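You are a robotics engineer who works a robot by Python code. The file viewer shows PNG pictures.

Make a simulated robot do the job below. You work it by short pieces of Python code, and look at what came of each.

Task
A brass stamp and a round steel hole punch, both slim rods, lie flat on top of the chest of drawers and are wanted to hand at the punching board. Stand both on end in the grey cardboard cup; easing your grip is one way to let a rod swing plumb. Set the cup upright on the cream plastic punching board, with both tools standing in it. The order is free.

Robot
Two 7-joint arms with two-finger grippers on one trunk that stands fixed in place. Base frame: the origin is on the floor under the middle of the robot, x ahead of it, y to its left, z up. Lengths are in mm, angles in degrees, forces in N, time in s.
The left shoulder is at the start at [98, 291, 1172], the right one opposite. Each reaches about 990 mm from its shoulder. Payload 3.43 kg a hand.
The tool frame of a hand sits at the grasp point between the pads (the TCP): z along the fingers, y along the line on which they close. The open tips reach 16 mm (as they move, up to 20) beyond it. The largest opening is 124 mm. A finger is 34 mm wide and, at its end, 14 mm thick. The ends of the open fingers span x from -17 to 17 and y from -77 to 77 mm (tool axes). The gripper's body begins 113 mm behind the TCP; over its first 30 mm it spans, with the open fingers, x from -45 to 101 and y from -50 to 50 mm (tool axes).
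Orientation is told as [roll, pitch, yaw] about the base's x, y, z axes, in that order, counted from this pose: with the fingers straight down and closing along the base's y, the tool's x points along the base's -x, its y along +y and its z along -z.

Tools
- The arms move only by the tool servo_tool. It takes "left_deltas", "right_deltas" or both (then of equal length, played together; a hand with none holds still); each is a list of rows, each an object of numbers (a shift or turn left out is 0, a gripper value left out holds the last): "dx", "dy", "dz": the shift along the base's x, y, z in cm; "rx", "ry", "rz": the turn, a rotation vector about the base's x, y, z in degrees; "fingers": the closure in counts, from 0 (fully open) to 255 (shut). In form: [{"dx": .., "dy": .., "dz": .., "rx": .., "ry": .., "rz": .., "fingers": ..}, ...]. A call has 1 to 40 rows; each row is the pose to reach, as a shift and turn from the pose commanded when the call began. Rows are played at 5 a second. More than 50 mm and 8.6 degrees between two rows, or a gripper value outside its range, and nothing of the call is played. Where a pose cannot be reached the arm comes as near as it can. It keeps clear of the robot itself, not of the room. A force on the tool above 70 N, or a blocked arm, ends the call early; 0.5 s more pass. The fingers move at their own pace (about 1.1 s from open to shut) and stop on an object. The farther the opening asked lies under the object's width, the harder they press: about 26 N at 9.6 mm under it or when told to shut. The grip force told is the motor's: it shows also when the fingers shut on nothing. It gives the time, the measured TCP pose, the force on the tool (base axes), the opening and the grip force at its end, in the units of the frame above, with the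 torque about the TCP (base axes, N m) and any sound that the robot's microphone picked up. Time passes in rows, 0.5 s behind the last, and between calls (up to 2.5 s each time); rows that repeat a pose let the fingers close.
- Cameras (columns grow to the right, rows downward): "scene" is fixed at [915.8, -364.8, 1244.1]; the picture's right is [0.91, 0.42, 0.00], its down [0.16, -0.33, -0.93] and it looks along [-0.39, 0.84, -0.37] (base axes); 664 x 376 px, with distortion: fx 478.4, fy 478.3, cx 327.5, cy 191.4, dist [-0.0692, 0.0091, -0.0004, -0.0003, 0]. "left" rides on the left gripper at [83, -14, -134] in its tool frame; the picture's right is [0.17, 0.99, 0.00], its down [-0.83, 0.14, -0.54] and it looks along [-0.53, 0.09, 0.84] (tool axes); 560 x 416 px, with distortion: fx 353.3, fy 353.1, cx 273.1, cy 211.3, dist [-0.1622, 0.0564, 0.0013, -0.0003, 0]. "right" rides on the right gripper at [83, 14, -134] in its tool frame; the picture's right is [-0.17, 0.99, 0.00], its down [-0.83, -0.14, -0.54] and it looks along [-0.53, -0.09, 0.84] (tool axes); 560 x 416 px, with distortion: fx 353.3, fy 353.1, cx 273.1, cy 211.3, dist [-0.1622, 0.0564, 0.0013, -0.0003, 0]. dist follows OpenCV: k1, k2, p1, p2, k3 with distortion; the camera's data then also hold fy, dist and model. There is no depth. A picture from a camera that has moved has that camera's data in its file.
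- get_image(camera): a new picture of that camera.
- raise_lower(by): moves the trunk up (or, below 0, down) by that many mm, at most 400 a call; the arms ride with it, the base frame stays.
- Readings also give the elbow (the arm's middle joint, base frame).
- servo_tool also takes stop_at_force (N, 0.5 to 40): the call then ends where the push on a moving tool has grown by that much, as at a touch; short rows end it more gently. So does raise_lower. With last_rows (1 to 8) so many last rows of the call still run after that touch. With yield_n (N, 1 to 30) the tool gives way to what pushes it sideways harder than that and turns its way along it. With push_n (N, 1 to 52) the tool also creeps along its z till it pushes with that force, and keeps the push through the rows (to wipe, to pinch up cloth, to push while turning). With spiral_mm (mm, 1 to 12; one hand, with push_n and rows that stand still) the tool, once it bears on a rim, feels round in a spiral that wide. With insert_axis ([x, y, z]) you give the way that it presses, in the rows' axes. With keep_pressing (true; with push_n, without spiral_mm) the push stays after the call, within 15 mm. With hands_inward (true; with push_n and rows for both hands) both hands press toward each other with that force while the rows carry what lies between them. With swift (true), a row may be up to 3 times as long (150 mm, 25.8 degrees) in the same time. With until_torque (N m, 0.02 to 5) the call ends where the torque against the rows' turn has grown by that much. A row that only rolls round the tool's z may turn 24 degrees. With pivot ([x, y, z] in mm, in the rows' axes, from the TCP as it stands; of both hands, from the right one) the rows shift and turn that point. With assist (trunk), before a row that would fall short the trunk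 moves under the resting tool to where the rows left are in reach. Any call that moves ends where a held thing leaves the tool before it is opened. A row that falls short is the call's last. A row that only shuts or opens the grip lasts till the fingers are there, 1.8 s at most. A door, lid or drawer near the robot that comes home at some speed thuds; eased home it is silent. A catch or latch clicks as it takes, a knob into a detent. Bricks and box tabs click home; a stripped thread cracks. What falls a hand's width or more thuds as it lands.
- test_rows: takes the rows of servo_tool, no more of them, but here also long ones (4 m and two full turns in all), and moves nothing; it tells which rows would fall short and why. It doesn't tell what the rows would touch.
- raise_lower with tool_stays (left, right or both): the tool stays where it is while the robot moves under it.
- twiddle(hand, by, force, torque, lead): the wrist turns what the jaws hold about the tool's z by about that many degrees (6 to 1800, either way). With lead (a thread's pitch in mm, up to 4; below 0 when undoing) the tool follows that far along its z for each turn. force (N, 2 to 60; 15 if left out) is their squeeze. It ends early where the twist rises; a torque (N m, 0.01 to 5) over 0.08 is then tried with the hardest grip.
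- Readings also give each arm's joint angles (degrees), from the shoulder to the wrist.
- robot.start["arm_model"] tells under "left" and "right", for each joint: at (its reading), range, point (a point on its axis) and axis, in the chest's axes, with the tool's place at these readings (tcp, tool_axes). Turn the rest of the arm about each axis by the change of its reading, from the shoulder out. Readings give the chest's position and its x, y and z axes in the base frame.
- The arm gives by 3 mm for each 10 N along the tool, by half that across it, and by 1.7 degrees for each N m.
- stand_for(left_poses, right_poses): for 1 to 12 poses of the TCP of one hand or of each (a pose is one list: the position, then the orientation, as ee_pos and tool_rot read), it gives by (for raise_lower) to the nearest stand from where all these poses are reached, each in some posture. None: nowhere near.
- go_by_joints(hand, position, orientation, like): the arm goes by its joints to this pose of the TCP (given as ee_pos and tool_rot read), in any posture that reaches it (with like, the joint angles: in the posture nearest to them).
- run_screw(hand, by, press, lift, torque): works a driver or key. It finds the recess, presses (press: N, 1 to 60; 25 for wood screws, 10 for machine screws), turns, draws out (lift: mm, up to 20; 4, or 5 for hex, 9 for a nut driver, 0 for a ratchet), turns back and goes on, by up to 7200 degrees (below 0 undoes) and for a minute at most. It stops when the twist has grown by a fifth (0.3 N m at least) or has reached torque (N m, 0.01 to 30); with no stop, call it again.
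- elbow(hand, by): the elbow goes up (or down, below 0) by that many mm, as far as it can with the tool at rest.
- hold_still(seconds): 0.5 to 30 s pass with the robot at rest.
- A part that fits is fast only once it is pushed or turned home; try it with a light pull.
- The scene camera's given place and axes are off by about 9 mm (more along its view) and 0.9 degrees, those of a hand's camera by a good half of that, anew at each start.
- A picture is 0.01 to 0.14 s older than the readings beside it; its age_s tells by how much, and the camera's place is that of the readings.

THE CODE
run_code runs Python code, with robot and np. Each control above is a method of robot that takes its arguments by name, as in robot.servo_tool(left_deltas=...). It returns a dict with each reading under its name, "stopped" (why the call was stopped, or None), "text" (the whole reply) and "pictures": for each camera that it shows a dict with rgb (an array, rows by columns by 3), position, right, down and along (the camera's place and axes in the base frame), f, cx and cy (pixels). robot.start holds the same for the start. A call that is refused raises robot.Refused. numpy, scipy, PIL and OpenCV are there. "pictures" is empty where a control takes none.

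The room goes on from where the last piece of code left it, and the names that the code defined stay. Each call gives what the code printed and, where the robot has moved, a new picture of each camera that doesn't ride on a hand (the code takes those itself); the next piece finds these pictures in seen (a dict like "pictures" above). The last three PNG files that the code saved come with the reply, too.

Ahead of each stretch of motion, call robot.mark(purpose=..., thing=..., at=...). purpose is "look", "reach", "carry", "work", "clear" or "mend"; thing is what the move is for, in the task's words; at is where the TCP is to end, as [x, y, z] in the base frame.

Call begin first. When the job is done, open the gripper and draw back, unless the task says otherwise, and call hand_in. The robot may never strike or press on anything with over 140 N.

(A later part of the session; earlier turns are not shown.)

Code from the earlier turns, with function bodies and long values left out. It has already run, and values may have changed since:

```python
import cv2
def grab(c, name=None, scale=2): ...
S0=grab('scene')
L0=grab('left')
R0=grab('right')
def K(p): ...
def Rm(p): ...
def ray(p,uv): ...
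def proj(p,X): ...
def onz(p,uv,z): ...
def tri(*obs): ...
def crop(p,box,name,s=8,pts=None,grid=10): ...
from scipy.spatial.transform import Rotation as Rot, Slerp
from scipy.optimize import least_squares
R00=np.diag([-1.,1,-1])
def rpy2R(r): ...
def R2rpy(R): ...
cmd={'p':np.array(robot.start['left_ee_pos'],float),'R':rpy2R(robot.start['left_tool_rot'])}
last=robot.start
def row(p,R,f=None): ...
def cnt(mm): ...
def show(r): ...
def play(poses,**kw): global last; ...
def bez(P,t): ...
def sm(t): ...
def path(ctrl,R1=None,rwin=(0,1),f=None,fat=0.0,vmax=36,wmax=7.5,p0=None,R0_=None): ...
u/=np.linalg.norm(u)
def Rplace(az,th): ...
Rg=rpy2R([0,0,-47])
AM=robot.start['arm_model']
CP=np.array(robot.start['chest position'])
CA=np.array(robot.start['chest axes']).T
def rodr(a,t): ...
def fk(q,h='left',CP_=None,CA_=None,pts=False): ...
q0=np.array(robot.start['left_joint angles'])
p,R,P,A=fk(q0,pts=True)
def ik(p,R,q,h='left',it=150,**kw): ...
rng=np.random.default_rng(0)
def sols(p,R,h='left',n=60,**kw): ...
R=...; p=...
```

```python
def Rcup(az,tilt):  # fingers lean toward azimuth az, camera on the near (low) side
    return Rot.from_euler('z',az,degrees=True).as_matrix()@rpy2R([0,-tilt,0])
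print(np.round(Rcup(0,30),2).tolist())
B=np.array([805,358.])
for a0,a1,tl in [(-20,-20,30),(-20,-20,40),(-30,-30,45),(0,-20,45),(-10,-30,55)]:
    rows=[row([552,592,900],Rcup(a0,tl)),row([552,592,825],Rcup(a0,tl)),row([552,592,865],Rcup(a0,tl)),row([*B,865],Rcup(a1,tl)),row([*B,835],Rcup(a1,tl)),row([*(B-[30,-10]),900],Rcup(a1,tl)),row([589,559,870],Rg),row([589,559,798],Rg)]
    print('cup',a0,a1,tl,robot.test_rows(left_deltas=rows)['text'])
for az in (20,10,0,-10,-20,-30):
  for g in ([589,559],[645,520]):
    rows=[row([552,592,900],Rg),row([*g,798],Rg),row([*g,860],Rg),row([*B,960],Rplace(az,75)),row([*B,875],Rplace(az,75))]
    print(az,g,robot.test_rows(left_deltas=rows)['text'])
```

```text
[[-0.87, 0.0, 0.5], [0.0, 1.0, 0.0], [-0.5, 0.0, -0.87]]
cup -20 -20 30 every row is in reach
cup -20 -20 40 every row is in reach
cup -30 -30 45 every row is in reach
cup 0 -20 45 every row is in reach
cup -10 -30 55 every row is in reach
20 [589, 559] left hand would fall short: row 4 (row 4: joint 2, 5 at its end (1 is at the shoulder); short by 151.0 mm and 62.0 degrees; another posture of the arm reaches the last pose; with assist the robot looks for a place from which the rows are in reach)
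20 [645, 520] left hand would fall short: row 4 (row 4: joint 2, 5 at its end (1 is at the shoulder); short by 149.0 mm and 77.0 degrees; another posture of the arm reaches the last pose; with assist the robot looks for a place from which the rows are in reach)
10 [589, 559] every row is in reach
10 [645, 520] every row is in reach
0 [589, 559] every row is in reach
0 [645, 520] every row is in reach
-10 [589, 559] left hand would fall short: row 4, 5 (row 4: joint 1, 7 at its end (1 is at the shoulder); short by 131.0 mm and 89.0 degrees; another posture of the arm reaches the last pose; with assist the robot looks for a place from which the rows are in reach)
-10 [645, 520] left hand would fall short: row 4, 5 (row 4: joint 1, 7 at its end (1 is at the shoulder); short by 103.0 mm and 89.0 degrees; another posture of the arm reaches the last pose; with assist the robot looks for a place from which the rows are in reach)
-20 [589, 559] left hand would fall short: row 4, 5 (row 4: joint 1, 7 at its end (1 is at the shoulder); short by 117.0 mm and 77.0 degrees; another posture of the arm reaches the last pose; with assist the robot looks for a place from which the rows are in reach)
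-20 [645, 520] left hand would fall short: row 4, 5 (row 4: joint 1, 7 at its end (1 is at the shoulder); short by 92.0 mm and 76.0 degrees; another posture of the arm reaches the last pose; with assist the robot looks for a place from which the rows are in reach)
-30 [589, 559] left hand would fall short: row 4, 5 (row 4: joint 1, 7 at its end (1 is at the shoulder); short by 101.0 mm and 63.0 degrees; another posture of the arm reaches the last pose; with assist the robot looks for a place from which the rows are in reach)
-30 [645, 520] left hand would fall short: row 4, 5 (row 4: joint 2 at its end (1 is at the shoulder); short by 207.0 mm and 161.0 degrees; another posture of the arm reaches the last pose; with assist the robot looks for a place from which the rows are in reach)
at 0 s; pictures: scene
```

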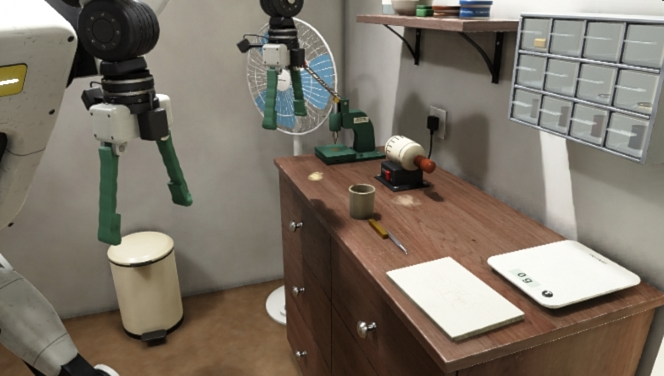

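```python
lo,hi=np.array(AM['left']['range']).T
def track(keys,q,n=12,verbose=True):
    out=[]
    p0,Ra=fk(q)
    for nm,p,R in keys:
        rv=Rot.from_matrix(R@Ra.T).as_rotvec(); worst=0; mm=999; step=0
        for t in np.linspace(0,1,n+1)[1:]:
            qn,e=ik(p0+(np.array(p)-p0)*t,Rot.from_rotvec(rv*t).as_matrix()@Ra,q,it=40); step=max(step,np.abs(qn-q).max()); q=qn
            worst=max(worst,e); mm=min(mm,np.minimum(q-lo,hi-q).min())
        if verbose: print(f'  {nm:8s}',q,'elbow',fk(q,pts=True)[2][3],f'err {worst:.0f} margin {mm:.0f} step {step:.0f}')
        p0,Ra=np.array(p,float),R
    return q
for az in (20,5,-10):
  for qs in (q0,np.array([140,62,-120,100,-60,10,80.])):
    print('az',az)
    qs,e=ik([540,595,900],Rcup(-20,30),qs); print('  start',qs,e)
    track([('cup',[552,592,825],Rcup(-20,30)),('board',[*B,835],Rcup(-20,30)),('up',[*B,900],Rcup(-20,30)),('stamp',[589,559,798],Rg),('lift',[589,559,860],Rg),('over',[*B,960],Rplace(az,75)),('in',[*B,875],Rplace(az,75)),('over',[*B,930],Rplace(az,75)),('punch',[645,520,798],Rg),('over',[*B,960],Rplace(az,75))],qs)
```

```text
az 20
  start [ 42.8 102.6 -20.5 107.7 -44.4   9.3  90.4] 0.15201992577964965
  cup      [ 36.6  89.1 -13.2 102.7 -49.6   0.9  81.8] elbow [ 128.7  676.1 1159.3] err 0 margin 34 step 2
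  board    [ 95.2  33.8 -36.4  64.6 -75.9 -34.5  74.7] elbow [ 397.6  489.7 1031.8] err 0 margin 3 step 16
  up       [102.   34.  -36.7  65.  -84.  -33.7  80.9] elbow [ 411.5  490.6 1068.4] err 0 margin 0 step 1
  stamp    [119.9  59.7 -91.6  76.2 -84.   -0.9  59.5] elbow [ 318.1  607.4 1152.4] err 0 margin 0 step 8
  lift     [ 136.9   59.4 -107.9   79.6  -84.     7.4   62.5] elbow [ 316.   607.2 1208.9] err 0 margin 0 step 1
  over     [ 146.5   24.1 -141.5  100.9  -50.8  -62.4    5.3] elbow [ 439.8  430.1 1282.5] err 0 margin 0 step 16
  in       [ 137.5   20.2 -146.1   94.6  -43.1  -66.4    5.3] elbow [ 461.   407.6 1227.3] err 0 margin 1 step 1
  over     [ 143.3   22.9 -143.    99.   -48.2  -64.2    5.3] elbow [ 448.   423.5 1263.4] err 0 margin 1 step 0
  punch    [124.3  48.9 -99.8  65.7 -80.8   3.9  60. ] elbow [ 373.7  560.7 1164.6] err 0 margin 0 step 16
  over     [ 145.    26.5 -138.1  100.9  -50.5  -63.8    1.4] elbow [ 437.   444.2 1272.4] err 0 margin 0 step 16
az 20
  start [ 152.8   92.9 -114.7  105.7  -64.     3.1   83.8] 0.0027186321777226356
  cup      [ 145.4   89.8 -123.1  102.8  -48.3    1.4   82.4] elbow [ 129.8  676.1 1165. ] err 0 margin 18 step 1
  board    [ 133.5   39.7 -119.1   74.6  -40.2    3.4  109.6] elbow [ 409.6  515.8 1204.4] err 0 margin 23 step 5
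  up       [ 139.9   40.4 -118.1   76.4  -46.1    6.1  110.7] elbow [ 401.3  519.2 1239.1] err 0 margin 28 step 1
  stamp    [ 146.3   53.6 -138.8   82.4  -60.7   16.5   70.6] elbow [ 333.9  588.6 1239.7] err 0 margin 8 step 4
  lift     [ 153.9   54.  -138.8   83.9  -67.5   19.2   69.4] elbow [ 320.9  590.3 1269.6] err 0 margin 8 step 1
  over     [ 148.8   19.8 -147.   100.9  -50.8  -60.    11.6] elbow [ 443.7  405.1 1297.7] err 0 margin 0 step 18
  in       [ 137.8   19.4 -147.    94.5  -43.7  -66.     6.9] elbow [ 462.2  402.9 1229.2] err 0 margin 0 step 1
  over     [ 143.8   22.  -144.1   99.   -48.5  -63.7    6.8] elbow [ 449.2  418.1 1266.5] err 0 margin 0 step 1
  punch    [ 124.5   48.9 -100.1   65.7  -80.7    4.1   60.1] elbow [ 373.7  560.7 1165.1] err 0 margin 0 step 15
  over     [ 145.    26.5 -138.1  100.9  -50.5  -63.8    1.4] elbow [ 437.   444.2 1272.4] err 0 margin 0 step 16
az 5
  start [ 42.8 102.6 -20.5 107.7 -44.4   9.3  90.4] 0.15201992577964965
  cup      [ 36.6  89.1 -13.2 102.7 -49.6   0.9  81.8] elbow [ 128.7  676.1 1159.3] err 0 margin 34 step 2
  board    [ 95.2  33.8 -36.4  64.6 -75.9 -34.5  74.7] elbow [ 397.6  489.7 1031.8] err 0 margin 3 step 16
  up       [102.   34.  -36.7  65.  -84.  -33.7  80.9] elbow [ 411.5  490.6 1068.4] err 0 margin 0 step 1
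  stamp    [119.9  59.7 -91.6  76.2 -84.   -0.9  59.5] elbow [ 318.1  607.4 1152.4] err 0 margin 0 step 8
  lift     [ 136.9   59.4 -107.9   79.6  -84.     7.4   62.5] elbow [ 316.   607.2 1208.9] err 0 margin 0 step 1
  over     [ 146.9   40.9 -147.   106.1    5.4  -56.8  -53.4] elbow [ 386.8  530.2 1261.3] err 0 margin 0 step 28
  in       [ 133.6   38.8 -147.    98.7   22.3  -57.8  -64.4] elbow [ 408.2  519.  1193.3] err 0 margin 0 step 2
  over     [ 139.5   43.  -142.6  103.9   12.3  -57.1  -62.5] elbow [ 388.3  539.7 1222.5] err 0 margin 0 step 1
  punch    [120.9  49.  -92.7  64.3 -84.    0.2  58.3] elbow [ 372.8  561.  1151.9] err 0 margin 0 step 26
  over     [ 146.7   41.1 -146.7  106.     5.5  -56.8  -53.7] elbow [ 386.4  531.1 1260.2] err 0 margin 0 step 25
az 5
  start [ 152.8   92.9 -114.7  105.7  -64.     3.1   83.8] 0.0027186321777226356
  cup      [ 145.4   89.8 -123.1  102.8  -48.3    1.4   82.4] elbow [ 129.8  676.1 1165. ] err 0 margin 18 step 1
  board    [ 133.5   39.7 -119.1   74.6  -40.2    3.4  109.6] elbow [ 409.6  515.8 1204.4] err 0 margin 23 step 5
  up       [ 139.9   40.4 -118.1   76.4  -46.1    6.1  110.7] elbow [ 401.3  519.2 1239.1] err 0 margin 28 step 1
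  stamp    [ 146.3   53.6 -138.8   82.4  -60.7   16.5   70.6] elbow [ 333.9  588.6 1239.7] err 0 margin 8 step 4
  lift     [ 153.9   54.  -138.8   83.9  -67.5   19.2   69.4] elbow [ 320.9  590.3 1269.6] err 0 margin 8 step 1
  over     [ 146.9   40.9 -147.   106.     5.5  -56.8  -53.4] elbow [ 386.8  530.2 1261.2] err 0 margin 0 step 32
  in       [ 133.6   38.8 -147.    98.7   22.3  -57.8  -64.4] elbow [ 408.2  519.  1193.3] err 0 margin 0 step 2
  over     [ 139.5   43.  -142.6  103.9   12.3  -57.1  -62.5] elbow [ 388.3  539.7 1222.5] err 0 margin 0 step 1
  punch    [120.9  49.  -92.7  64.3 -84.    0.2  58.3] elbow [ 372.8  561.  1151.9] err 0 margin 0 step 26
  over     [ 146.7   41.1 -146.7  106.     5.5  -56.8  -53.7] elbow [ 386.4  531.1 1260.2] err 0 margin 0 step 25
az -10
  start [ 42.8 102.6 -20.5 107.7 -44.4   9.3  90.4] 0.15201992577964965
  cup      [ 36.6  89.1 -13.2 102.7 -49.6   0.9  81.8] elbow [ 128.7  676.1 1159.3] err 0 margin 34 step 2
  board    [ 95.2  33.8 -36.4  64.6 -75.9 -34.5  74.7] elbow [ 397.6  489.7 1031.8] err 0 margin 3 step 16
  up       [102.   34.  -36.7  65.  -84.  -33.7  80.9] elbow [ 411.5  490.6 1068.4] err 0 margin 0 step 1
  stamp    [119.9  59.7 -91.6  76.2 -84.   -0.9  59.5] elbow [ 318.1  607.4 1152.4] err 0 margin 0 step 8
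  lift     [ 136.9   59.4 -107.9   79.6  -84.     7.4   62.5] elbow [ 316.   607.2 1208.9] err 0 margin 0 step 1
  over     [ 142.6   51.6 -142.8  103.1   19.3  -34.8  -75.7] elbow [ 346.6  581.  1225.5] err 0 margin 1 step 26
  in       [ 130.6   47.  -144.2   95.5   31.6  -34.9  -79.4] elbow [ 374.1  560.3 1174.1] err 0 margin 3 step 1
  over     [ 138.4   50.2 -143.4  100.8   24.   -35.   -77.4] elbow [ 356.7  574.7 1208.4] err 0 margin 3 step 1
  punch    [120.9  49.  -92.7  64.3 -84.    0.2  58.3] elbow [ 372.8  561.  1151.9] err 0 margin 0 step 23
  over     [ 138.6   54.3 -135.9  103.2   16.7  -34.2  -78.8] elbow [ 338.1  590.8 1207.5] err 0 margin 1 step 24
az -10
  start [ 152.8   92.9 -114.7  105.7  -64.     3.1   83.8] 0.0027186321777226356
  cup      [ 145.4   89.8 -123.1  102.8  -48.3    1.4   82.4] elbow [ 129.8  676.1 1165. ] err 0 margin 18 step 1
  board    [ 133.5   39.7 -119.1   74.6  -40.2    3.4  109.6] elbow [ 409.6  515.8 1204.4] err 0 margin 23 step 5
  up       [ 139.9   40.4 -118.1   76.4  -46.1    6.1  110.7] elbow [ 401.3  519.2 1239.1] err 0 margin 28 step 1
  stamp    [ 146.3   53.6 -138.8   82.4  -60.7   16.5   70.6] elbow [ 333.9  588.6 1239.7] err 0 margin 8 step 4
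  lift     [ 153.9   54.  -138.8   83.9  -67.5   19.2   69.4] elbow [ 320.9  590.3 1269.6] err 0 margin 8 step 1
  over     [ 144.8   49.8 -146.9  103.1   21.   -35.3  -73.7] elbow [ 352.1  573.9 1236.5] err 0 margin 0 step 29
  in       [ 131.9   45.8 -147.    95.4   32.7  -35.5  -77.8] elbow [ 378.9  555.2 1180.5] err 0 margin 0 step 1
  over     [ 139.9   48.8 -146.4  100.8   25.2  -35.4  -75.9] elbow [ 361.2  569.5 1216. ] err 0 margin 0 step 1
  punch    [120.9  49.  -92.7  64.3 -84.    0.2  58.3] elbow [ 372.8  561.  1152. ] err 0 margin 0 step 23
  over     [ 138.6   54.3 -136.   103.2   16.7  -34.2  -78.8] elbow [ 338.2  590.8 1207.7] err 0 margin 1 step 24
at 0 s; pictures: none, as the robot has not moved
```

```python
def st_interp(Ra,Rb):
    ax=np.cross(Ra[:,2],Rb[:,2]); s=np.linalg.norm(ax); ang=np.arctan2(s,Ra[:,2]@Rb[:,2]); sw=ax/s*ang if s>1e-9 else np.zeros(3)
    M=(Rot.from_rotvec(sw).as_matrix()@Ra).T@Rb; tw=np.arctan2(M[1,0],M[0,0])
    return (lambda a: Rot.from_rotvec(sw*a).as_matrix()@Ra@Rot.from_rotvec([0,0,tw*a]).as_matrix()), np.degrees(np.hypot(ang,tw))
def path(ctrl,R1=None,rwin=(0,1),f=None,fat=0.0,vmax=36,wmax=7.5,p0=None,R0_=None):
    p0=cmd['p'] if p0 is None else p0; Ra=cmd['R'] if R0_ is None else R0_
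    R1=Ra if R1 is None else R1
    P=[p0]+list(ctrl); ts=np.linspace(0,1,401); pts=np.array([bez(P,t) for t in ts])
    s=np.r_[0,np.cumsum(np.linalg.norm(np.diff(pts,axis=0),axis=1))]; sn=s/max(s[-1],1e-9) if s[-1]>1e-6 else ts
    F,ang=st_interp(Ra,R1)
    x=np.clip((sn-rwin[0])/(rwin[1]-rwin[0]),0,1); a=x if rwin==(0,1) else sm(x)
    c=np.r_[0,np.cumsum(np.hypot(np.diff(s)/vmax,np.diff(a)*ang/wmax))]
    n=int(np.ceil(c[-1]))+2
    w=np.ones(n)
    for i,k in enumerate((0.33,0.7)):
        if i<n: w[i]=min(w[i],k); w[-1-i]=min(w[-1-i],k)
    cs=np.cumsum(w)/w.sum()*c[-1]; out=[]
    for ci in cs:
        t=np.interp(ci,c,ts); ai=np.interp(t,ts,a); si=np.interp(t,ts,sn)
        out.append((bez(P,t),F(ai), f if si>=fat else None))
    return out
def seg(pa,Ra,pb,Rb,n):
    F,_=st_interp(Ra,Rb); return [(np.array(pa)+(np.array(pb)-np.array(pa))*t,F(t)) for t in np.linspace(0,1,n+1)[1:]]
for Rc0,Rc1,nm in [(Rcup(-20,30),Rcup(-20,30),'-20/30'),(Rcup(-30,20),Rcup(-10,20),'-30/20'),(Rcup(-30,30),Rcup(-10,30),'-30/30')]:
  for az in (20,10,0,-10,-20):
    Rp=Rplace(az,75)
    ps=[([530,600,890],Rc0),([552,592,825],Rc0),([560,585,865],Rc0),([*B,865],Rc1),([*B,835],Rc1),([*(B-[30,-10]),900],Rc1),([589,559,870],Rg),([589,559,798],Rg),([589,559,850],Rg)]
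    ps+=seg([589,559,850],Rg,[*B,950],Rp,6)+[([*B,875],Rp),([*B,920],Rp)]+seg([*B,920],Rp,[645,520,860],Rg,6)+[([645,520,798],Rg),([645,520,850],Rg)]+seg([645,520,850],Rg,[*B,950],Rp,6)+[([*B,875],Rp)]
    print(nm,az,len(ps),robot.test_rows(left_deltas=[row(*q) for q in ps])['text'])
```

```text
-20/30 20 32 every row is in reach
-20/30 10 32 every row is in reach
-20/30 0 32 left hand would fall short: row 15, 16, 31, 32 (row 15: joint 5, 7 at its end (1 is at the shoulder); short by 10.0 mm and 69.0 degrees; another posture of the arm reaches the last pose; with assist the robot looks for a place from which the rows are in reach)
-20/30 -10 32 left hand would fall short: row 15, 16, 17, 18, 31, 32 (row 15: joint 5, 7 at its end (1 is at the shoulder); short by 10.0 mm and 64.0 degrees; another posture of the arm reaches the last pose; with assist the robot looks for a place from which the rows are in reach)
-20/30 -20 32 left hand would fall short: row 15, 16, 17, 18, 31, 32 (row 15: joint 5, 7 at its end (1 is at the shoulder); short by 8.0 mm and 57.0 degrees; another posture of the arm reaches the last pose; with assist the robot looks for a place from which the rows are in reach)
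-30/20 20 32 left hand would fall short: row 4, 5 (row 4: joint 2 at its end (1 is at the shoulder); short by 3.0 mm and 0.0 degrees; another posture of the arm reaches the last pose; with assist the robot looks for a place from which the rows are in reach)
-30/20 10 32 left hand would fall short: row 4, 5 (row 4: joint 2 at its end (1 is at the shoulder); short by 3.0 mm and 0.0 degrees; another posture of the arm reaches the last pose; with assist the robot looks for a place from which the rows are in reach)
-30/20 0 32 left hand would fall short: row 4, 5, 15, 16, 17, 18, 19, 20, 21, 31, 32 (row 4: joint 2 at its end (1 is at the shoulder); short by 3.0 mm and 0.0 degrees; another posture of the arm reaches the last pose; with assist the robot looks for a place from which the rows are in reach)
-30/20 -10 32 left hand would fall short: row 4, 5, 15, 16, 17, 18, 31, 32 (row 4: joint 2 at its end (1 is at the shoulder); short by 3.0 mm and 0.0 degrees; another posture of the arm reaches the last pose; with assist the robot looks for a place from which the rows are in reach)
-30/20 -20 32 left hand would fall short: row 4, 5, 15, 16, 17, 18, 19, 20, 21, 22, 31, 32 (row 4: joint 2 at its end (1 is at the shoulder); short by 3.0 mm and 0.0 degrees; another posture of the arm reaches the last pose; with assist the robot looks for a place from which the rows are in reach)
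-30/30 20 32 every row is in reach
-30/30 10 32 every row is in reach
-30/30 0 32 left hand would fall short: row 15, 16, 31, 32 (row 15: joint 5, 7 at its end (1 is at the shoulder); short by 10.0 mm and 69.0 degrees; another posture of the arm reaches the last pose; with assist the robot looks for a place from which the rows are in reach)
-30/30 -10 32 left hand would fall short: row 15, 16, 17, 18, 31, 32 (row 15: joint 5, 7 at its end (1 is at the shoulder); short by 10.0 mm and 64.0 degrees; another posture of the arm reaches the last pose; with assist the robot looks for a place from which the rows are in reach)
-30/30 -20 32 left hand would fall short: row 15, 16, 17, 18, 31, 32 (row 15: joint 5, 7 at its end (1 is at the shoulder); short by 8.0 mm and 57.0 degrees; another posture of the arm reaches the last pose; with assist the robot looks for a place from which the rows are in reach)
at 0 s; pictures: scene
```

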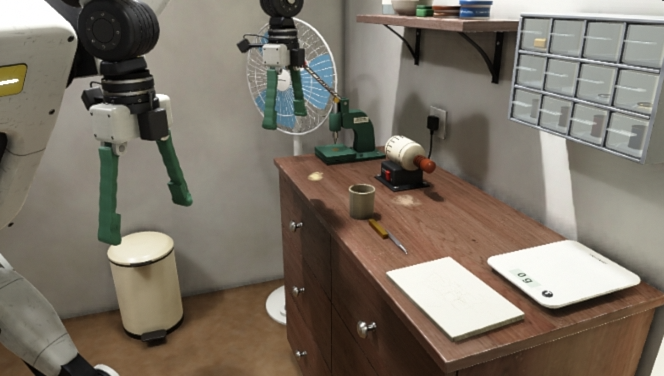

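```python
Rc=Rcup(-20,30)
pre=np.array([552,592,825])-110*Rc[:,2]
qs,e=ik(pre,Rc,[135,95,-105,110,-64,0,80]); print(pre,R2rpy(Rc),qs,e)
for t in np.linspace(0,1,9):
    p,R,P,A=fk(q0+(qs-q0)*t,pts=True); print(p,R2rpy(R),'elbow',P[3],'wrist',P[5])
track([('cup',[552,592,825],Rc),('board',[*B,835],Rc),('up',[*B,900],Rc),('stamp',[589,559,798],Rg)],qs)
# press lever and motor, rough
print('press base',onz(S0,(327,165),778),onz(S0,(315,154),778),onz(S0,(385,159),778)); print('motor base',onz(S0,(393,191),778),onz(S0,(374,177),778))
print('lever tip on the press plane');
o,d=ray(S0,(303,63)); c0=onz(S0,(335,150),795); print(o+d*((c0-o)@u)/(d@u))
```

```text
[500.3 610.8 920.3] [ -0. -30. -20.] [141.1  98.6 -97.8 108.8 -69.2   5.2  81.8] 0.10861182780653628
[ 374.   555.8 1006.4] [-0.1 -0.   0. ] elbow [  98.   603.5 1398.6] wrist [ 374.   556.  1251.5]
[ 371.7  587.9 1003.9] [-2.  -5.8  1.9] elbow [  56.3  619.9 1370. ] wrist [ 346.6  595.6 1247.6]
[371.9 611.  992.9] [ -4.2 -10.9   2.8] elbow [  26.   634.3 1334. ] wrist [ 325.   626.7 1232.8]
[377.9 624.9 975.9] [ -6.3 -15.3   2.6] elbow [   8.2  646.5 1294.2] wrist [ 312.5  649.  1210.8]
[391.2 630.3 956.7] [ -7.9 -19.2   1. ] elbow [   3.1  656.6 1254.5] wrist [ 310.7  662.5 1185.8]
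[411.9 629.  938.8] [ -8.4 -22.8  -2. ] elbow [   9.5  664.5 1218.6] wrist [ 319.4  668.  1162.4]
[438.4 623.3 925.6] [ -7.4 -25.9  -6.6] elbow [  25.3  670.4 1189.5] wrist [ 336.7  666.9 1144.2]
[468.7 616.2 918.9] [ -4.7 -28.4 -12.7] elbow [  47.6  674.4 1169.5] wrist [ 359.7  661.1 1133.8]
[500.3 610.7 920.2] [  0. -30. -20.] elbow [  73.1  676.6 1159.6] wrist [ 385.2  652.6 1132.5]
  cup      [ 132.6   89.8 -110.1  102.8  -48.4    1.3   82.3] elbow [ 129.7  676.1 1164.7] err 0 margin 17 step 2
  board    [ 128.    41.4 -107.8   73.4  -46.6   -0.2  104.1] elbow [ 405.9  523.  1179.8] err 0 margin 36 step 5
  up       [ 134.2   42.  -106.5   75.   -52.9    2.   105.6] elbow [ 400.8  526.  1213.3] err 0 margin 31 step 1
  stamp    [ 138.8   56.9 -124.2   80.4  -69.3   11.2   66.1] elbow [ 326.6  599.4 1210.8] err 0 margin 15 step 3
press base [324.  901.8 778. ] [239.5 988.9 778. ] [ 466.3 1035.2  778. ]
motor base [575.  778.4 778. ] [492.  860.4 778. ]
lever tip on the press plane
[ 228.2  936.9 1076.5]
at 0 s; pictures: none, as the robot has not moved
```

```python
robot.mark(purpose='reach',thing='grey cardboard cup',at=[552,592,825])
r=robot.go_by_joints(hand='left',position=[float(x) for x in pre],orientation=[0,-30,-20],like=[float(x) for x in qs]); show(r); last=r
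cmd['p']=pre.copy(); cmd['R']=Rc
print(r['chest position'],r['right_ee_pos'])
views=[(L0,robot.start)]
L1=grab('left'); views.append((L1,r))
```

```text
t 5.9 stopped None
  left_ee_pos [500.4, 609.8, 919.9]
  left_tool_rot [0.1, -29.9, -19.9]
  left_force [-0.8, -0.9, -0.1]
  left_torque [0.0, -0.01, 0.02]
  left_opening 124.1
  left_gripper_force 0.0
  left_joint angles [136.0, 98.7, -93.1, 109.2, -68.5, 5.5, 82.3]
  left_elbow [74.0, 676.3, 1164.5]
[83.3, -1.3, 1180.5] [426.0, 76.1, 975.4]
at 6 s; pictures: scene, left.png
```

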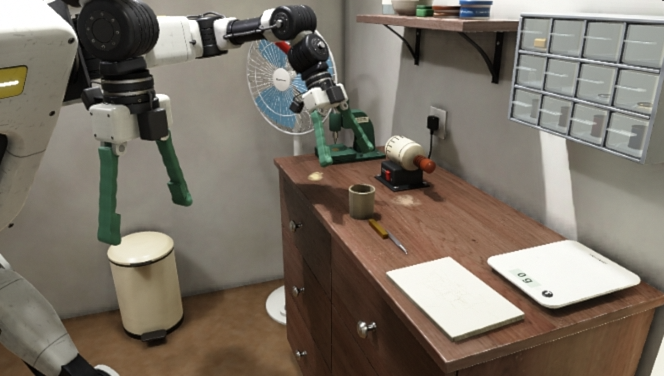

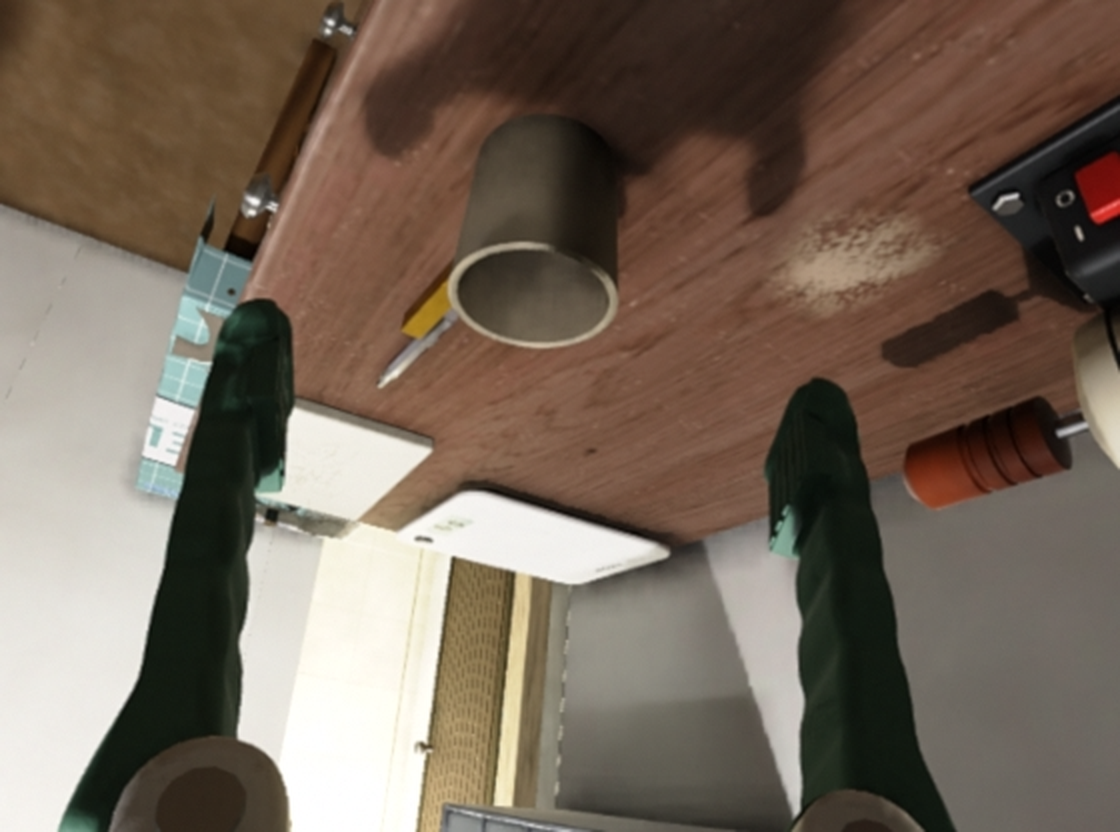

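```python
from scipy.ndimage import map_coordinates, gaussian_filter
def circ(c,r,n=48):
    a=np.linspace(0,2*np.pi,n,endpoint=False); return np.array(c)+r*np.c_[np.cos(a),np.sin(a),0*a]
def rimpts(p,ell,w=4,n=48):
    g=p['rgb'].astype(float).mean(2); (cx,cy,a,b,ang)=ell; out=[]
    Rr=Rot.from_euler('z',ang,degrees=True).as_matrix()[:2,:2]
    for t in np.linspace(0,2*np.pi,n,endpoint=False):
        q=np.array([cx,cy])+Rr@[a*np.cos(t),b*np.sin(t)]; nn=Rr@[np.cos(t)/a,np.sin(t)/b]; nn/=np.linalg.norm(nn)
        s=np.linspace(-w,w,81); pp=q+s[:,None]*nn; val=map_coordinates(g,[pp[:,1],pp[:,0]],order=3)
        wt=np.clip(val-(val.max()-0.35*(val.max()-val.min())),0,None); out.append(q+nn*(wt@s)/wt.sum())
    return np.array(out)
rp0=rimpts(L0,(278,263.6,25.3,19,0)); rp1=rimpts(L1,(266,147,41,25,4))
def fitrim(obs,x0):
    def res(x): return np.concatenate([[np.linalg.norm(onz(p,q,x[2])[:2]-x[:2])-x[3] for q in pts] for p,pts in obs])
    s=least_squares(res,x0,loss='soft_l1',f_scale=0.3); return s.x,np.std(s.fun)
print(fitrim([(L0,rp0),(L1,rp1)],[552,592,844,28]))
crop(L1,(175,45,325,205),'a',6,pts=rp1)
print('tip',tri((L0,(169.5,300)),(L1,(188.8,192.5))),'board',tri((L0,(175,336)),(L1,(216,224))),'knot',tri((L0,(238.5,350)),(L1,(295,225.3))))
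# finger features in the tool frame
def tool_cam(p,r):
    R=rpy2R(r['left_tool_rot']);t=np.array(r['left_ee_pos']); q=dict(p); q['position']=R.T@(p['position']-t)
    for k in('right','down','along'): q[k]=R.T@p[k]
    return q
TC=tool_cam(L0,robot.start); print(TC['position'], tool_cam(L1,last)['position'])
for nm,a,b in [('pad top far corner',(136.5,197.8),(404,232.7)),('pad top near',(140,245.5),(385,275.7))]:
  for X in (-17,-15,15,17):
    out=[]
    for uv in (a,b):
        o,d=ray(TC,uv); out.append(o+d*(X-o[0])/d[0])
    print(nm,out)
```

```text
(array([540.2, 588.8, 853.1,  26.8]), np.float64(1.8151477774130564))
tip (array([692.1, 456.1, 788.5]), [1.7538482702367313, 1.753848270236821]) board (array([767. , 465.1, 794.2]), [1.3245612348413904, 1.3245612348415527]) knot (array([798.5, 568.3, 783. ]), [0.7979452312377068, 0.7979452312380353])
[  83.2  -13.7 -134.3] [  82.7  -13.7 -134.7]
pad top far corner [array([-17. , -68.1,  18.9]), array([-17. ,  77.2,  21.3])]
pad top far corner [array([-15. , -67. ,  15.8]), array([-15. ,  75.3,  18.2])]
pad top far corner [array([ 15. , -50.7, -30. ]), array([ 15. ,  48.1, -28.4])]
pad top far corner [array([ 17. , -49.6, -33.1]), array([ 17. ,  46.3, -31.5])]
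pad top near [array([-17. , -54.7, -17.7]), array([-17. ,  55.1, -17. ])]
pad top near [array([-15. , -53.8, -20.1]), array([-15. ,  53.7, -19.3])]
pad top near [array([ 15. , -41.6, -55. ]), array([ 15. ,  33.1, -54.4])]
pad top near [array([ 17. , -40.8, -57.3]), array([ 17. ,  31.7, -56.8])]
at 6 s; pictures: a.png
```

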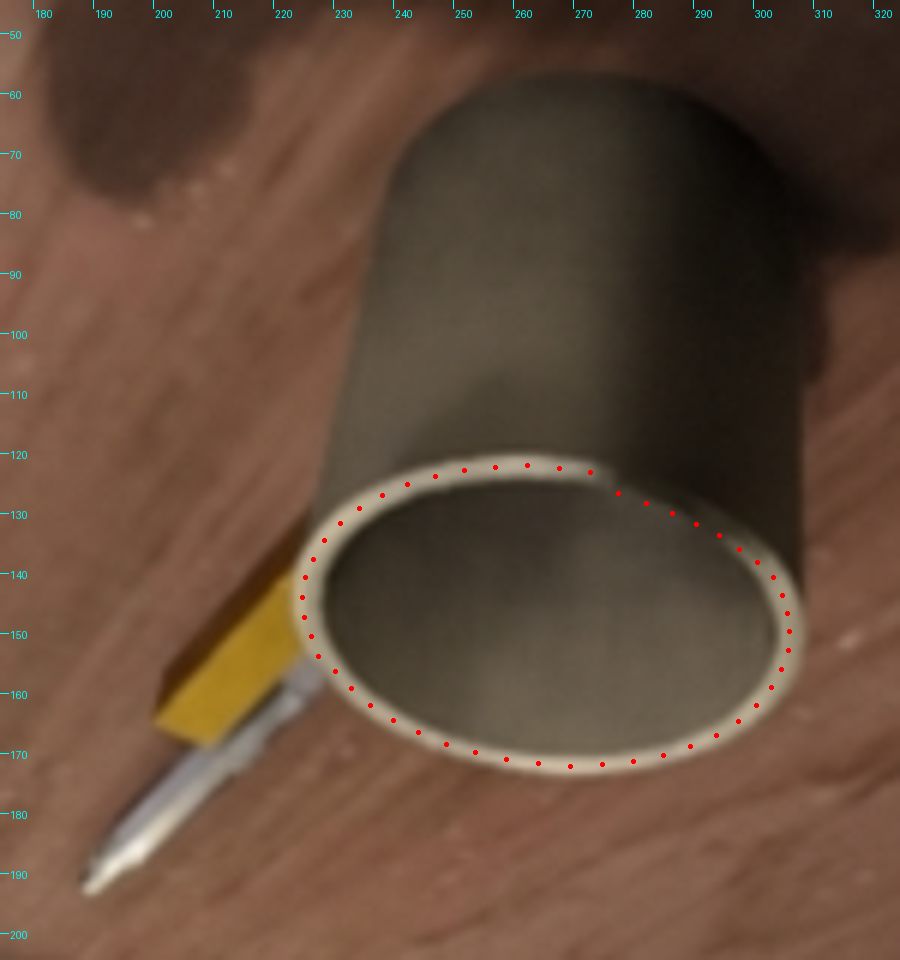

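```python
def corr(p,e):
    q=dict(p); M=Rm(p); U,_,Vt=np.linalg.svd(M); M=U@Vt
    q['position']=np.array(p['position'])+M.T@e[:3]; M2=Rot.from_rotvec(e[3:],degrees=True).as_matrix()@M
    q['right'],q['down'],q['along']=M2; return q
PIC={'S0':(S0,'s'),'L0':(L0,'l'),'L1':(L1,'l'),'R0':(R0,'r')}
OBS={
'tip':{'S0':(406.2,253),'L0':(169.7,300),'L1':(188.8,192.5)},
'snf':{'S0':(382,234.3),'L0':(199,275.3),'L1':(200,164.7)},
'snb':{'S0':(387.8,233.3),'L0':(203.5,281),'L1':(209.3,169.2)},
'sff':{'S0':(368.3,219.3),'L0':(244.5,250.5)},
'sfb':{'S0':(373.8,218.3),'L0':(249.3,256.3)},
'stain':{'S0':(315.5,176),'L0':(487,92.5)},
'dust':{'S0':(405.5,200),'L0':(357,281),'L1':(425,130)},
'b2':{'S0':(449,255.8),'L0':(175.3,336.5),'L1':(216.2,224.3)},
'b1':{'S0':(385.7,272),'R0':(517,272.5)},
'b4':{'S0':(452,337.3),'R0':(409.3,355.7),'L0':(43,336.3)},
'knot':{'L0':(238.5,350),'L1':(295,225.3)},
'mot':{'S0':(393,191.3),'L1':(484,95)},
}
good1=np.array([q for q in rp1 if not(275<q[0]<299 and q[1]<140)])
RIM={'L0':rp0[::3],'L1':good1[::3],'S0':rimpts(S0,(361.5,188.4,12.6,4.6,0),w=1.5,n=16)}
PADS=[((136.5,197.8),(1,-1)),((404,232.7),(1,1)),((140,245.5),(-1,-1)),((385,275.7),(-1,1))]
def BA(extra=None):
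    names=list(OBS); X0=[tri(*[(PIC[k][0],uv) for k,uv in OBS[n].items()])[0] for n in names]
    pk=list(PIC)
    x0=np.r_[np.zeros(18),548,590,846,28,12,52,-25,np.zeros(6*len(pk)),np.ravel(X0)]
    def unpack(x):
        E={'s':x[0:6],'l':x[6:12],'r':x[12:18]}; D=x[25:25+6*len(pk)].reshape(-1,6)
        C={k:corr(corr(PIC[k][0],E[PIC[k][1]]),D[i]) for i,k in enumerate(pk)}
        return E,D,C,dict(zip(names,x[25+6*len(pk):].reshape(-1,3)))
    def res(x):
        E,D,C,X=unpack(x); r=[E['s']/[5,5,8,.55,.55,.55],E['l']/[3,3,4,.3,.3,.3],E['r']/[3,3,4,.3,.3,.3],(D/[.4,.4,.4,.08,.08,.08]).ravel()]
        for n in names:
            for k,uv in OBS[n].items(): r.append((proj(C[k],X[n])[0]-uv)/(2 if n in('dust','stain') else 0.6))
        for k,pts in RIM.items(): r.append(np.array([np.linalg.norm(onz(C[k],q,x[20])[:2]-x[18:20])-x[21] for q in pts])/(1.5 if k=='S0' else 0.5))
        T=corr(TC,E['l'])
        for uv,(sx,sy) in PADS: r.append((proj(T,[sx*x[22],sy*x[23],x[24]])[0]-uv)/1.2)
        r.append(np.array([X['stain'][2]-X['knot'][2],X['dust'][2]-X['knot'][2],X['b1'][2]-X['b2'][2],X['b4'][2]-X['b2'][2],X['snf'][2]-X['snb'][2],X['snf'][2]-X['sff'][2],X['snf'][2]-X['sfb'][2]])/0.3)
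        if extra: r.append(extra(x,E,C,X))
        return np.concatenate(r)
    s=least_squares(res,x0,loss='soft_l1'); E,D,C,X=unpack(s.x)
    sd=np.sqrt(np.diag(np.linalg.inv(s.jac.T@s.jac)))
    print('rms',np.sqrt(np.mean(s.fun**2))); print({k:np.round(e,2).tolist() for k,e in E.items()}); print('cup',s.x[18:22],'+-',sd[18:22],'pad',s.x[22:25])
    for n in names: print(' ',n,X[n])
    return E,C,X,s.x
E,C,X,xs=BA()
```

```text
rms 0.4192246486771589
{'s': [-1.53, -1.14, 1.86, 0.11, 0.29, -0.2], 'l': [1.43, -0.66, -10.22, 0.23, 0.18, -0.28], 'r': [0.41, -0.13, 1.65, -0.04, -0.01, 0.04]}
cup [548.6 589.6 846.5  28.6] +- [2.  0.8 2.3 0.2] pad [ 12.3  55.4 -24.9]
  tip [700.3 450.3 784.5]
  snf [634.6 493.8 791.4]
  snb [644.2 500.7 791.5]
  sff [580.4 551.4 791.4]
  sfb [589.4 558.9 791.4]
  stain [331.8 786.5 777.8]
  dust [619.8 718.8 777.8]
  b2 [781.  459.2 790.1]
  b1 [688.4 356.8 790.1]
  b4 [836.5 221.9 790.1]
  knot [815.2 566.4 777.8]
  mot [573.  758.1 782.5]
at 6 s; pictures: none, as the robot has not moved
```

```python
G=np.array([549,590,826.])
robot.mark(purpose='reach',thing='grey cardboard cup',at=G.tolist())
r=play(path([G],f=cnt(86),vmax=25))
L2=grab('left'); views.append((L2,r))
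```

```text
t 7.7 stopped None
  left_ee_pos [548.3, 590.4, 825.2]
  left_tool_rot [-0.1, -29.9, -19.9]
  left_force [0.5, 0.4, 0.4]
  left_torque [0.0, 0.0, 0.02]
  left_opening 85.7
  left_gripper_force 0.0
  left_joint angles [125.1, 90.5, -102.1, 103.8, -49.0, 1.0, 82.7]
  left_elbow [125.3, 678.3, 1161.6]
  > left joints allow a turn about the tool's z of: [250.0, -90.0]
at 8 s; pictures: scene, left.png
```

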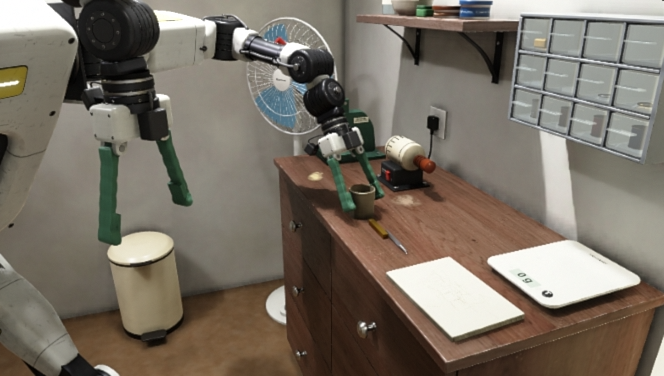

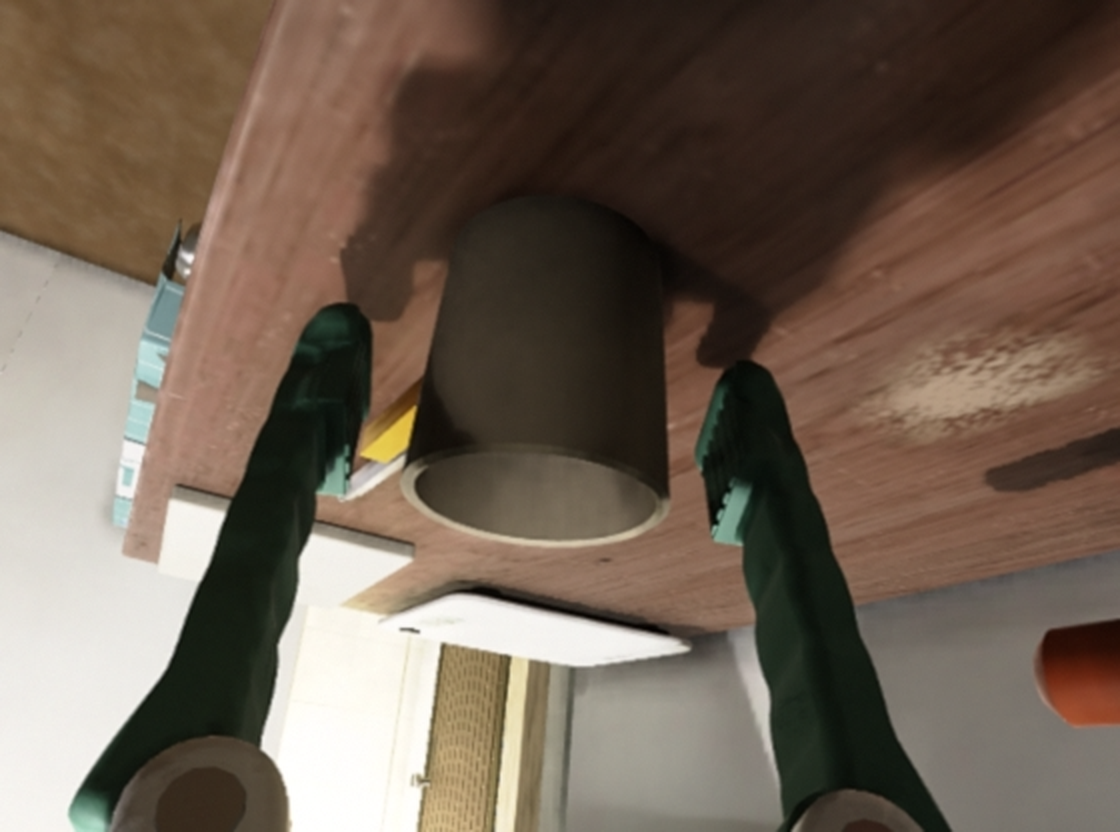

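```python
c2=corr(L2,E['l']); el=cv2.fitEllipse(proj(c2,circ(xs[18:21],xs[21])).astype(np.float32))
rp2=rimpts(L2,(267.5,248,64.5,23.5,5.5),w=3)
good2=np.array([q for q in rp2 if q[1]>240+(q[0]-203)*0.1])
crop(L2,(160,170,345,310),'a',6,pts=np.vstack([good2,proj(c2,[X['b2'],X['knot'],X['snf'],X['snb'],X['tip']])]))
crop(L2,(50,225,220,315),'b',6,pts=proj(c2,[X['b1'],X['b4']]))
```

```text
at 8 s; pictures: a.png, b.png
```

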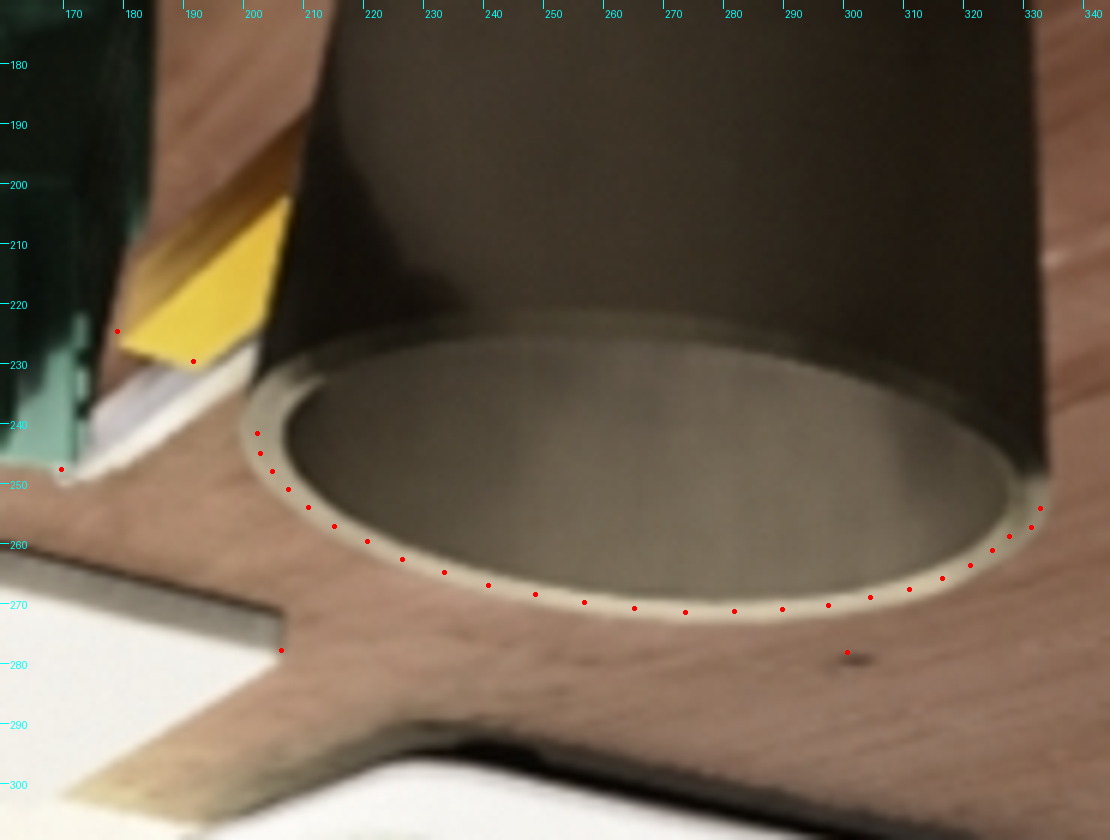

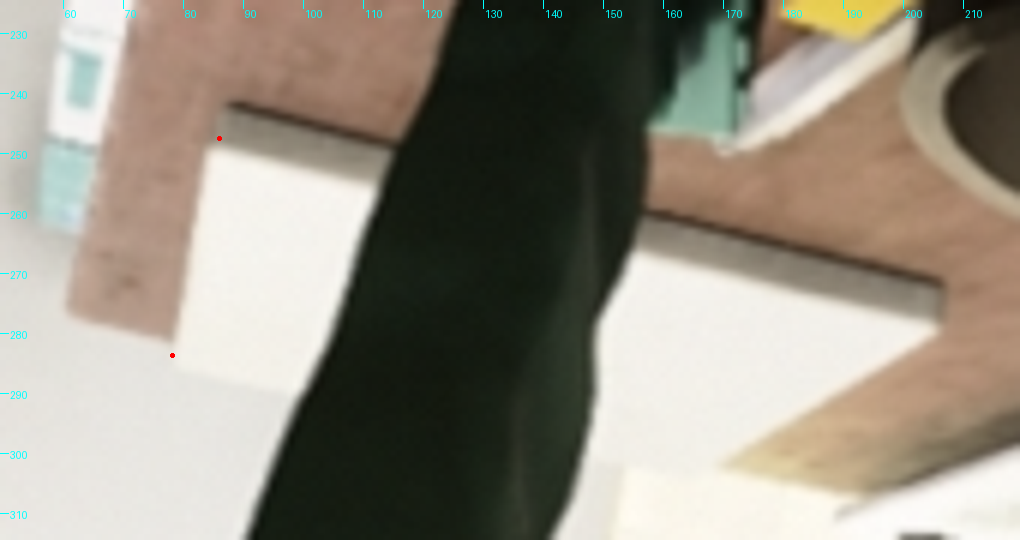

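```python
PIC['L2']=(L2,'l')
for n,uv in {'tip':(170.3,249),'snf':(179,227),'snb':(192,231),'b2':(206.5,278.6),'b1':(83.8,248.3),'knot':(302,279.4)}.items(): OBS[n]['L2']=uv
OBS.pop('mot')
RIM['L2']=np.vstack([good2[::3],[(258,223.2),(230,225.5),(295,228.5)]])
E,C,X,xs=BA()
print('board thickness', [ (lambda o,d,P:(P[2]-(o+d*np.linalg.norm((P-o)[:2])/np.linalg.norm(d[:2]))[2]))(*ray(C['L2'],uv),X[n]) for n,uv in (('b2',(207,271.3)),('b1',(86.5,241.3)))])
print('board centre',(X['b2']+X['b4'])/2)
B=np.array([803,346.])
for az in (30,20,10,0,-10,-20):
    Rp=Rplace(az,75)
    ps=[([560,585,865],Rc),([*B,865],Rc),([*B,835],Rc),([*(B-[30,-10]),900],Rc),([585,555,870],Rg),([585,555,798],Rg),([585,555,850],Rg)]
    ps+=seg([585,555,850],Rg,[*B,950],Rp,6)+[([*B,875],Rp),([*B,920],Rp)]+seg([*B,920],Rp,[645,520,860],Rg,6)+[([645,520,798],Rg),([645,520,850],Rg)]+seg([645,520,850],Rg,[*B,950],Rp,6)+[([*B,875],Rp)]
    print(az,len(ps),robot.test_rows(left_deltas=[row(*q) for q in ps])['text'])
```

```text
rms 0.479995882112888
{'s': [-1.81, -3.29, 5.82, 0.15, 0.26, -0.24], 'l': [0.96, -0.63, -8.22, 0.32, 0.02, -0.35], 'r': [1.71, -0.21, 2.18, -0.01, -0.11, 0.15]}
cup [548.4 590.3 847.8  28.4] +- [1.9 0.6 2.2 0.2] pad [ 12.1  54.6 -25. ]
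  tip [699.7 452.3 785.9]
  snf [634.2 495.1 793.1]
  snb [643.4 502.3 793.1]
  sff [580.1 552.4 793. ]
  sfb [589.1 559.9 793. ]
  stain [333.2 786.  779.4]
  dust [619.6 718.6 779.4]
  b2 [779.9 460.9 791.2]
  b1 [686.7 357.8 791.2]
  b4 [834.9 224.5 791.2]
  knot [814.1 567.9 779.4]
board thickness [np.float64(9.097249127407963), np.float64(8.04833803230315)]
board centre [807.4 342.7 791.2]
30 30 every row is in reach
20 30 every row is in reach
10 30 every row is in reach
0 30 every row is in reach
-10 30 every row is in reach
-20 30 every row is in reach
at 8 s; pictures: scene
```

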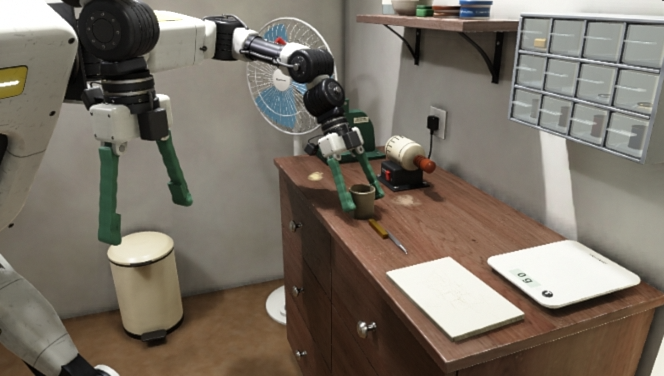

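```python
r=play([(cmd['p'],cmd['R'],cnt(55.5))])
L3=grab('left')
```

```text
t 8.5 stopped None
  left_ee_pos [548.1, 590.4, 825.4]
  left_tool_rot [-0.1, -29.9, -19.9]
  left_force [0.7, -0.5, 0.3]
  left_torque [-0.03, 0.03, 0.0]
  left_opening 56.3
  left_gripper_force 1.2
  left_joint angles [125.1, 90.5, -102.0, 103.8, -49.0, 1.0, 82.7]
  left_elbow [125.8, 675.7, 1164.6]
  > left joints allow a turn about the tool's z of: [250.0, -90.0]
at 9 s; pictures: scene, left.png
```

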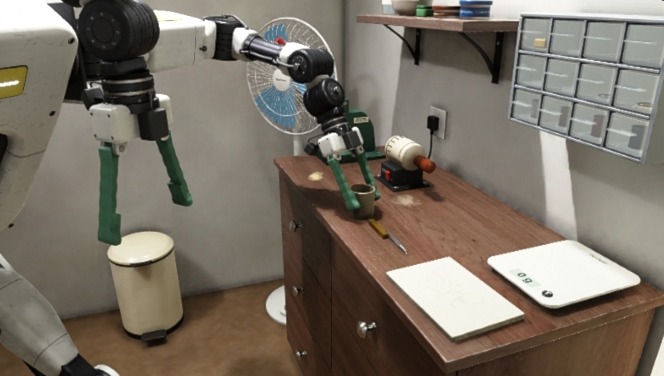

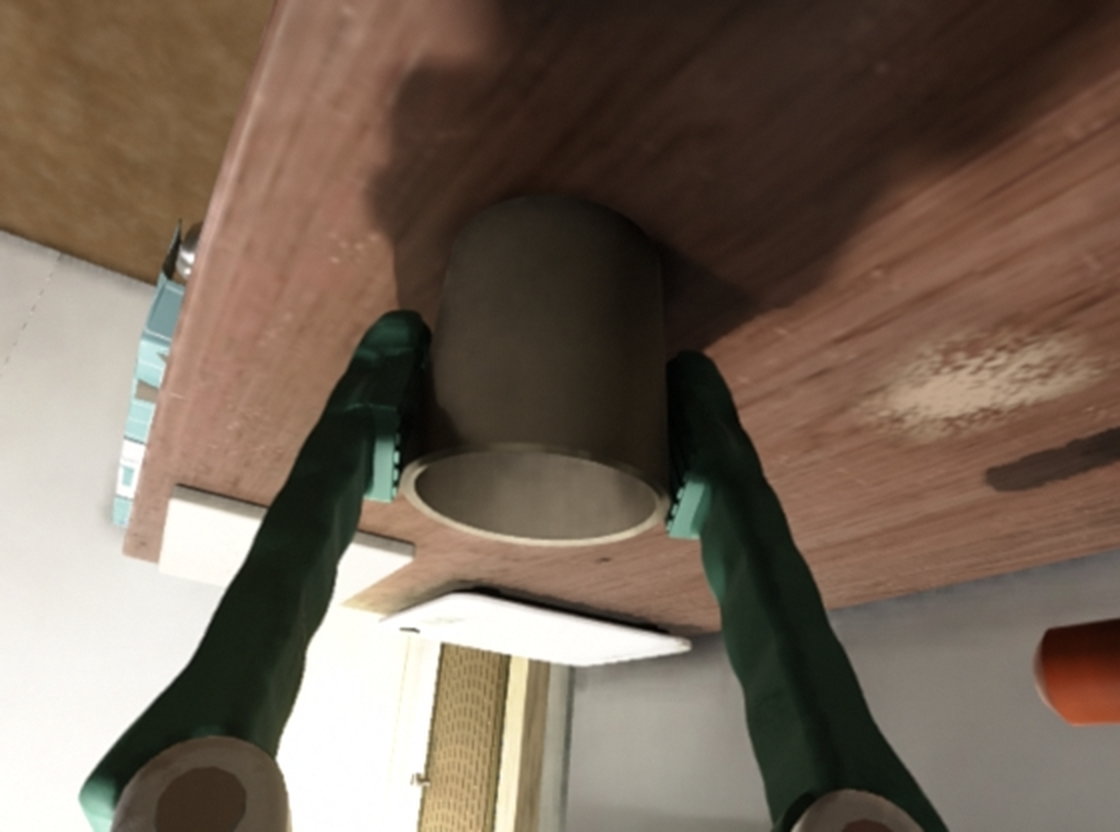

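```python
r=play([(cmd['p'],cmd['R'],cnt(51.5))])
L3=grab('left')
```

```text
t 9.1 stopped None
  left_ee_pos [548.1, 590.3, 825.4]
  left_tool_rot [-0.1, -29.9, -19.9]
  left_force [-0.4, -0.6, -0.2]
  left_torque [-0.03, 0.0, -0.03]
  left_opening 56.3
  left_gripper_force 11.2
  left_joint angles [125.1, 90.5, -102.1, 103.8, -49.0, 1.0, 82.7]
  left_elbow [125.8, 675.7, 1164.6]
  > left joints allow a turn about the tool's z of: [250.0, -90.0]
at 9 s; pictures: scene, left.png
```

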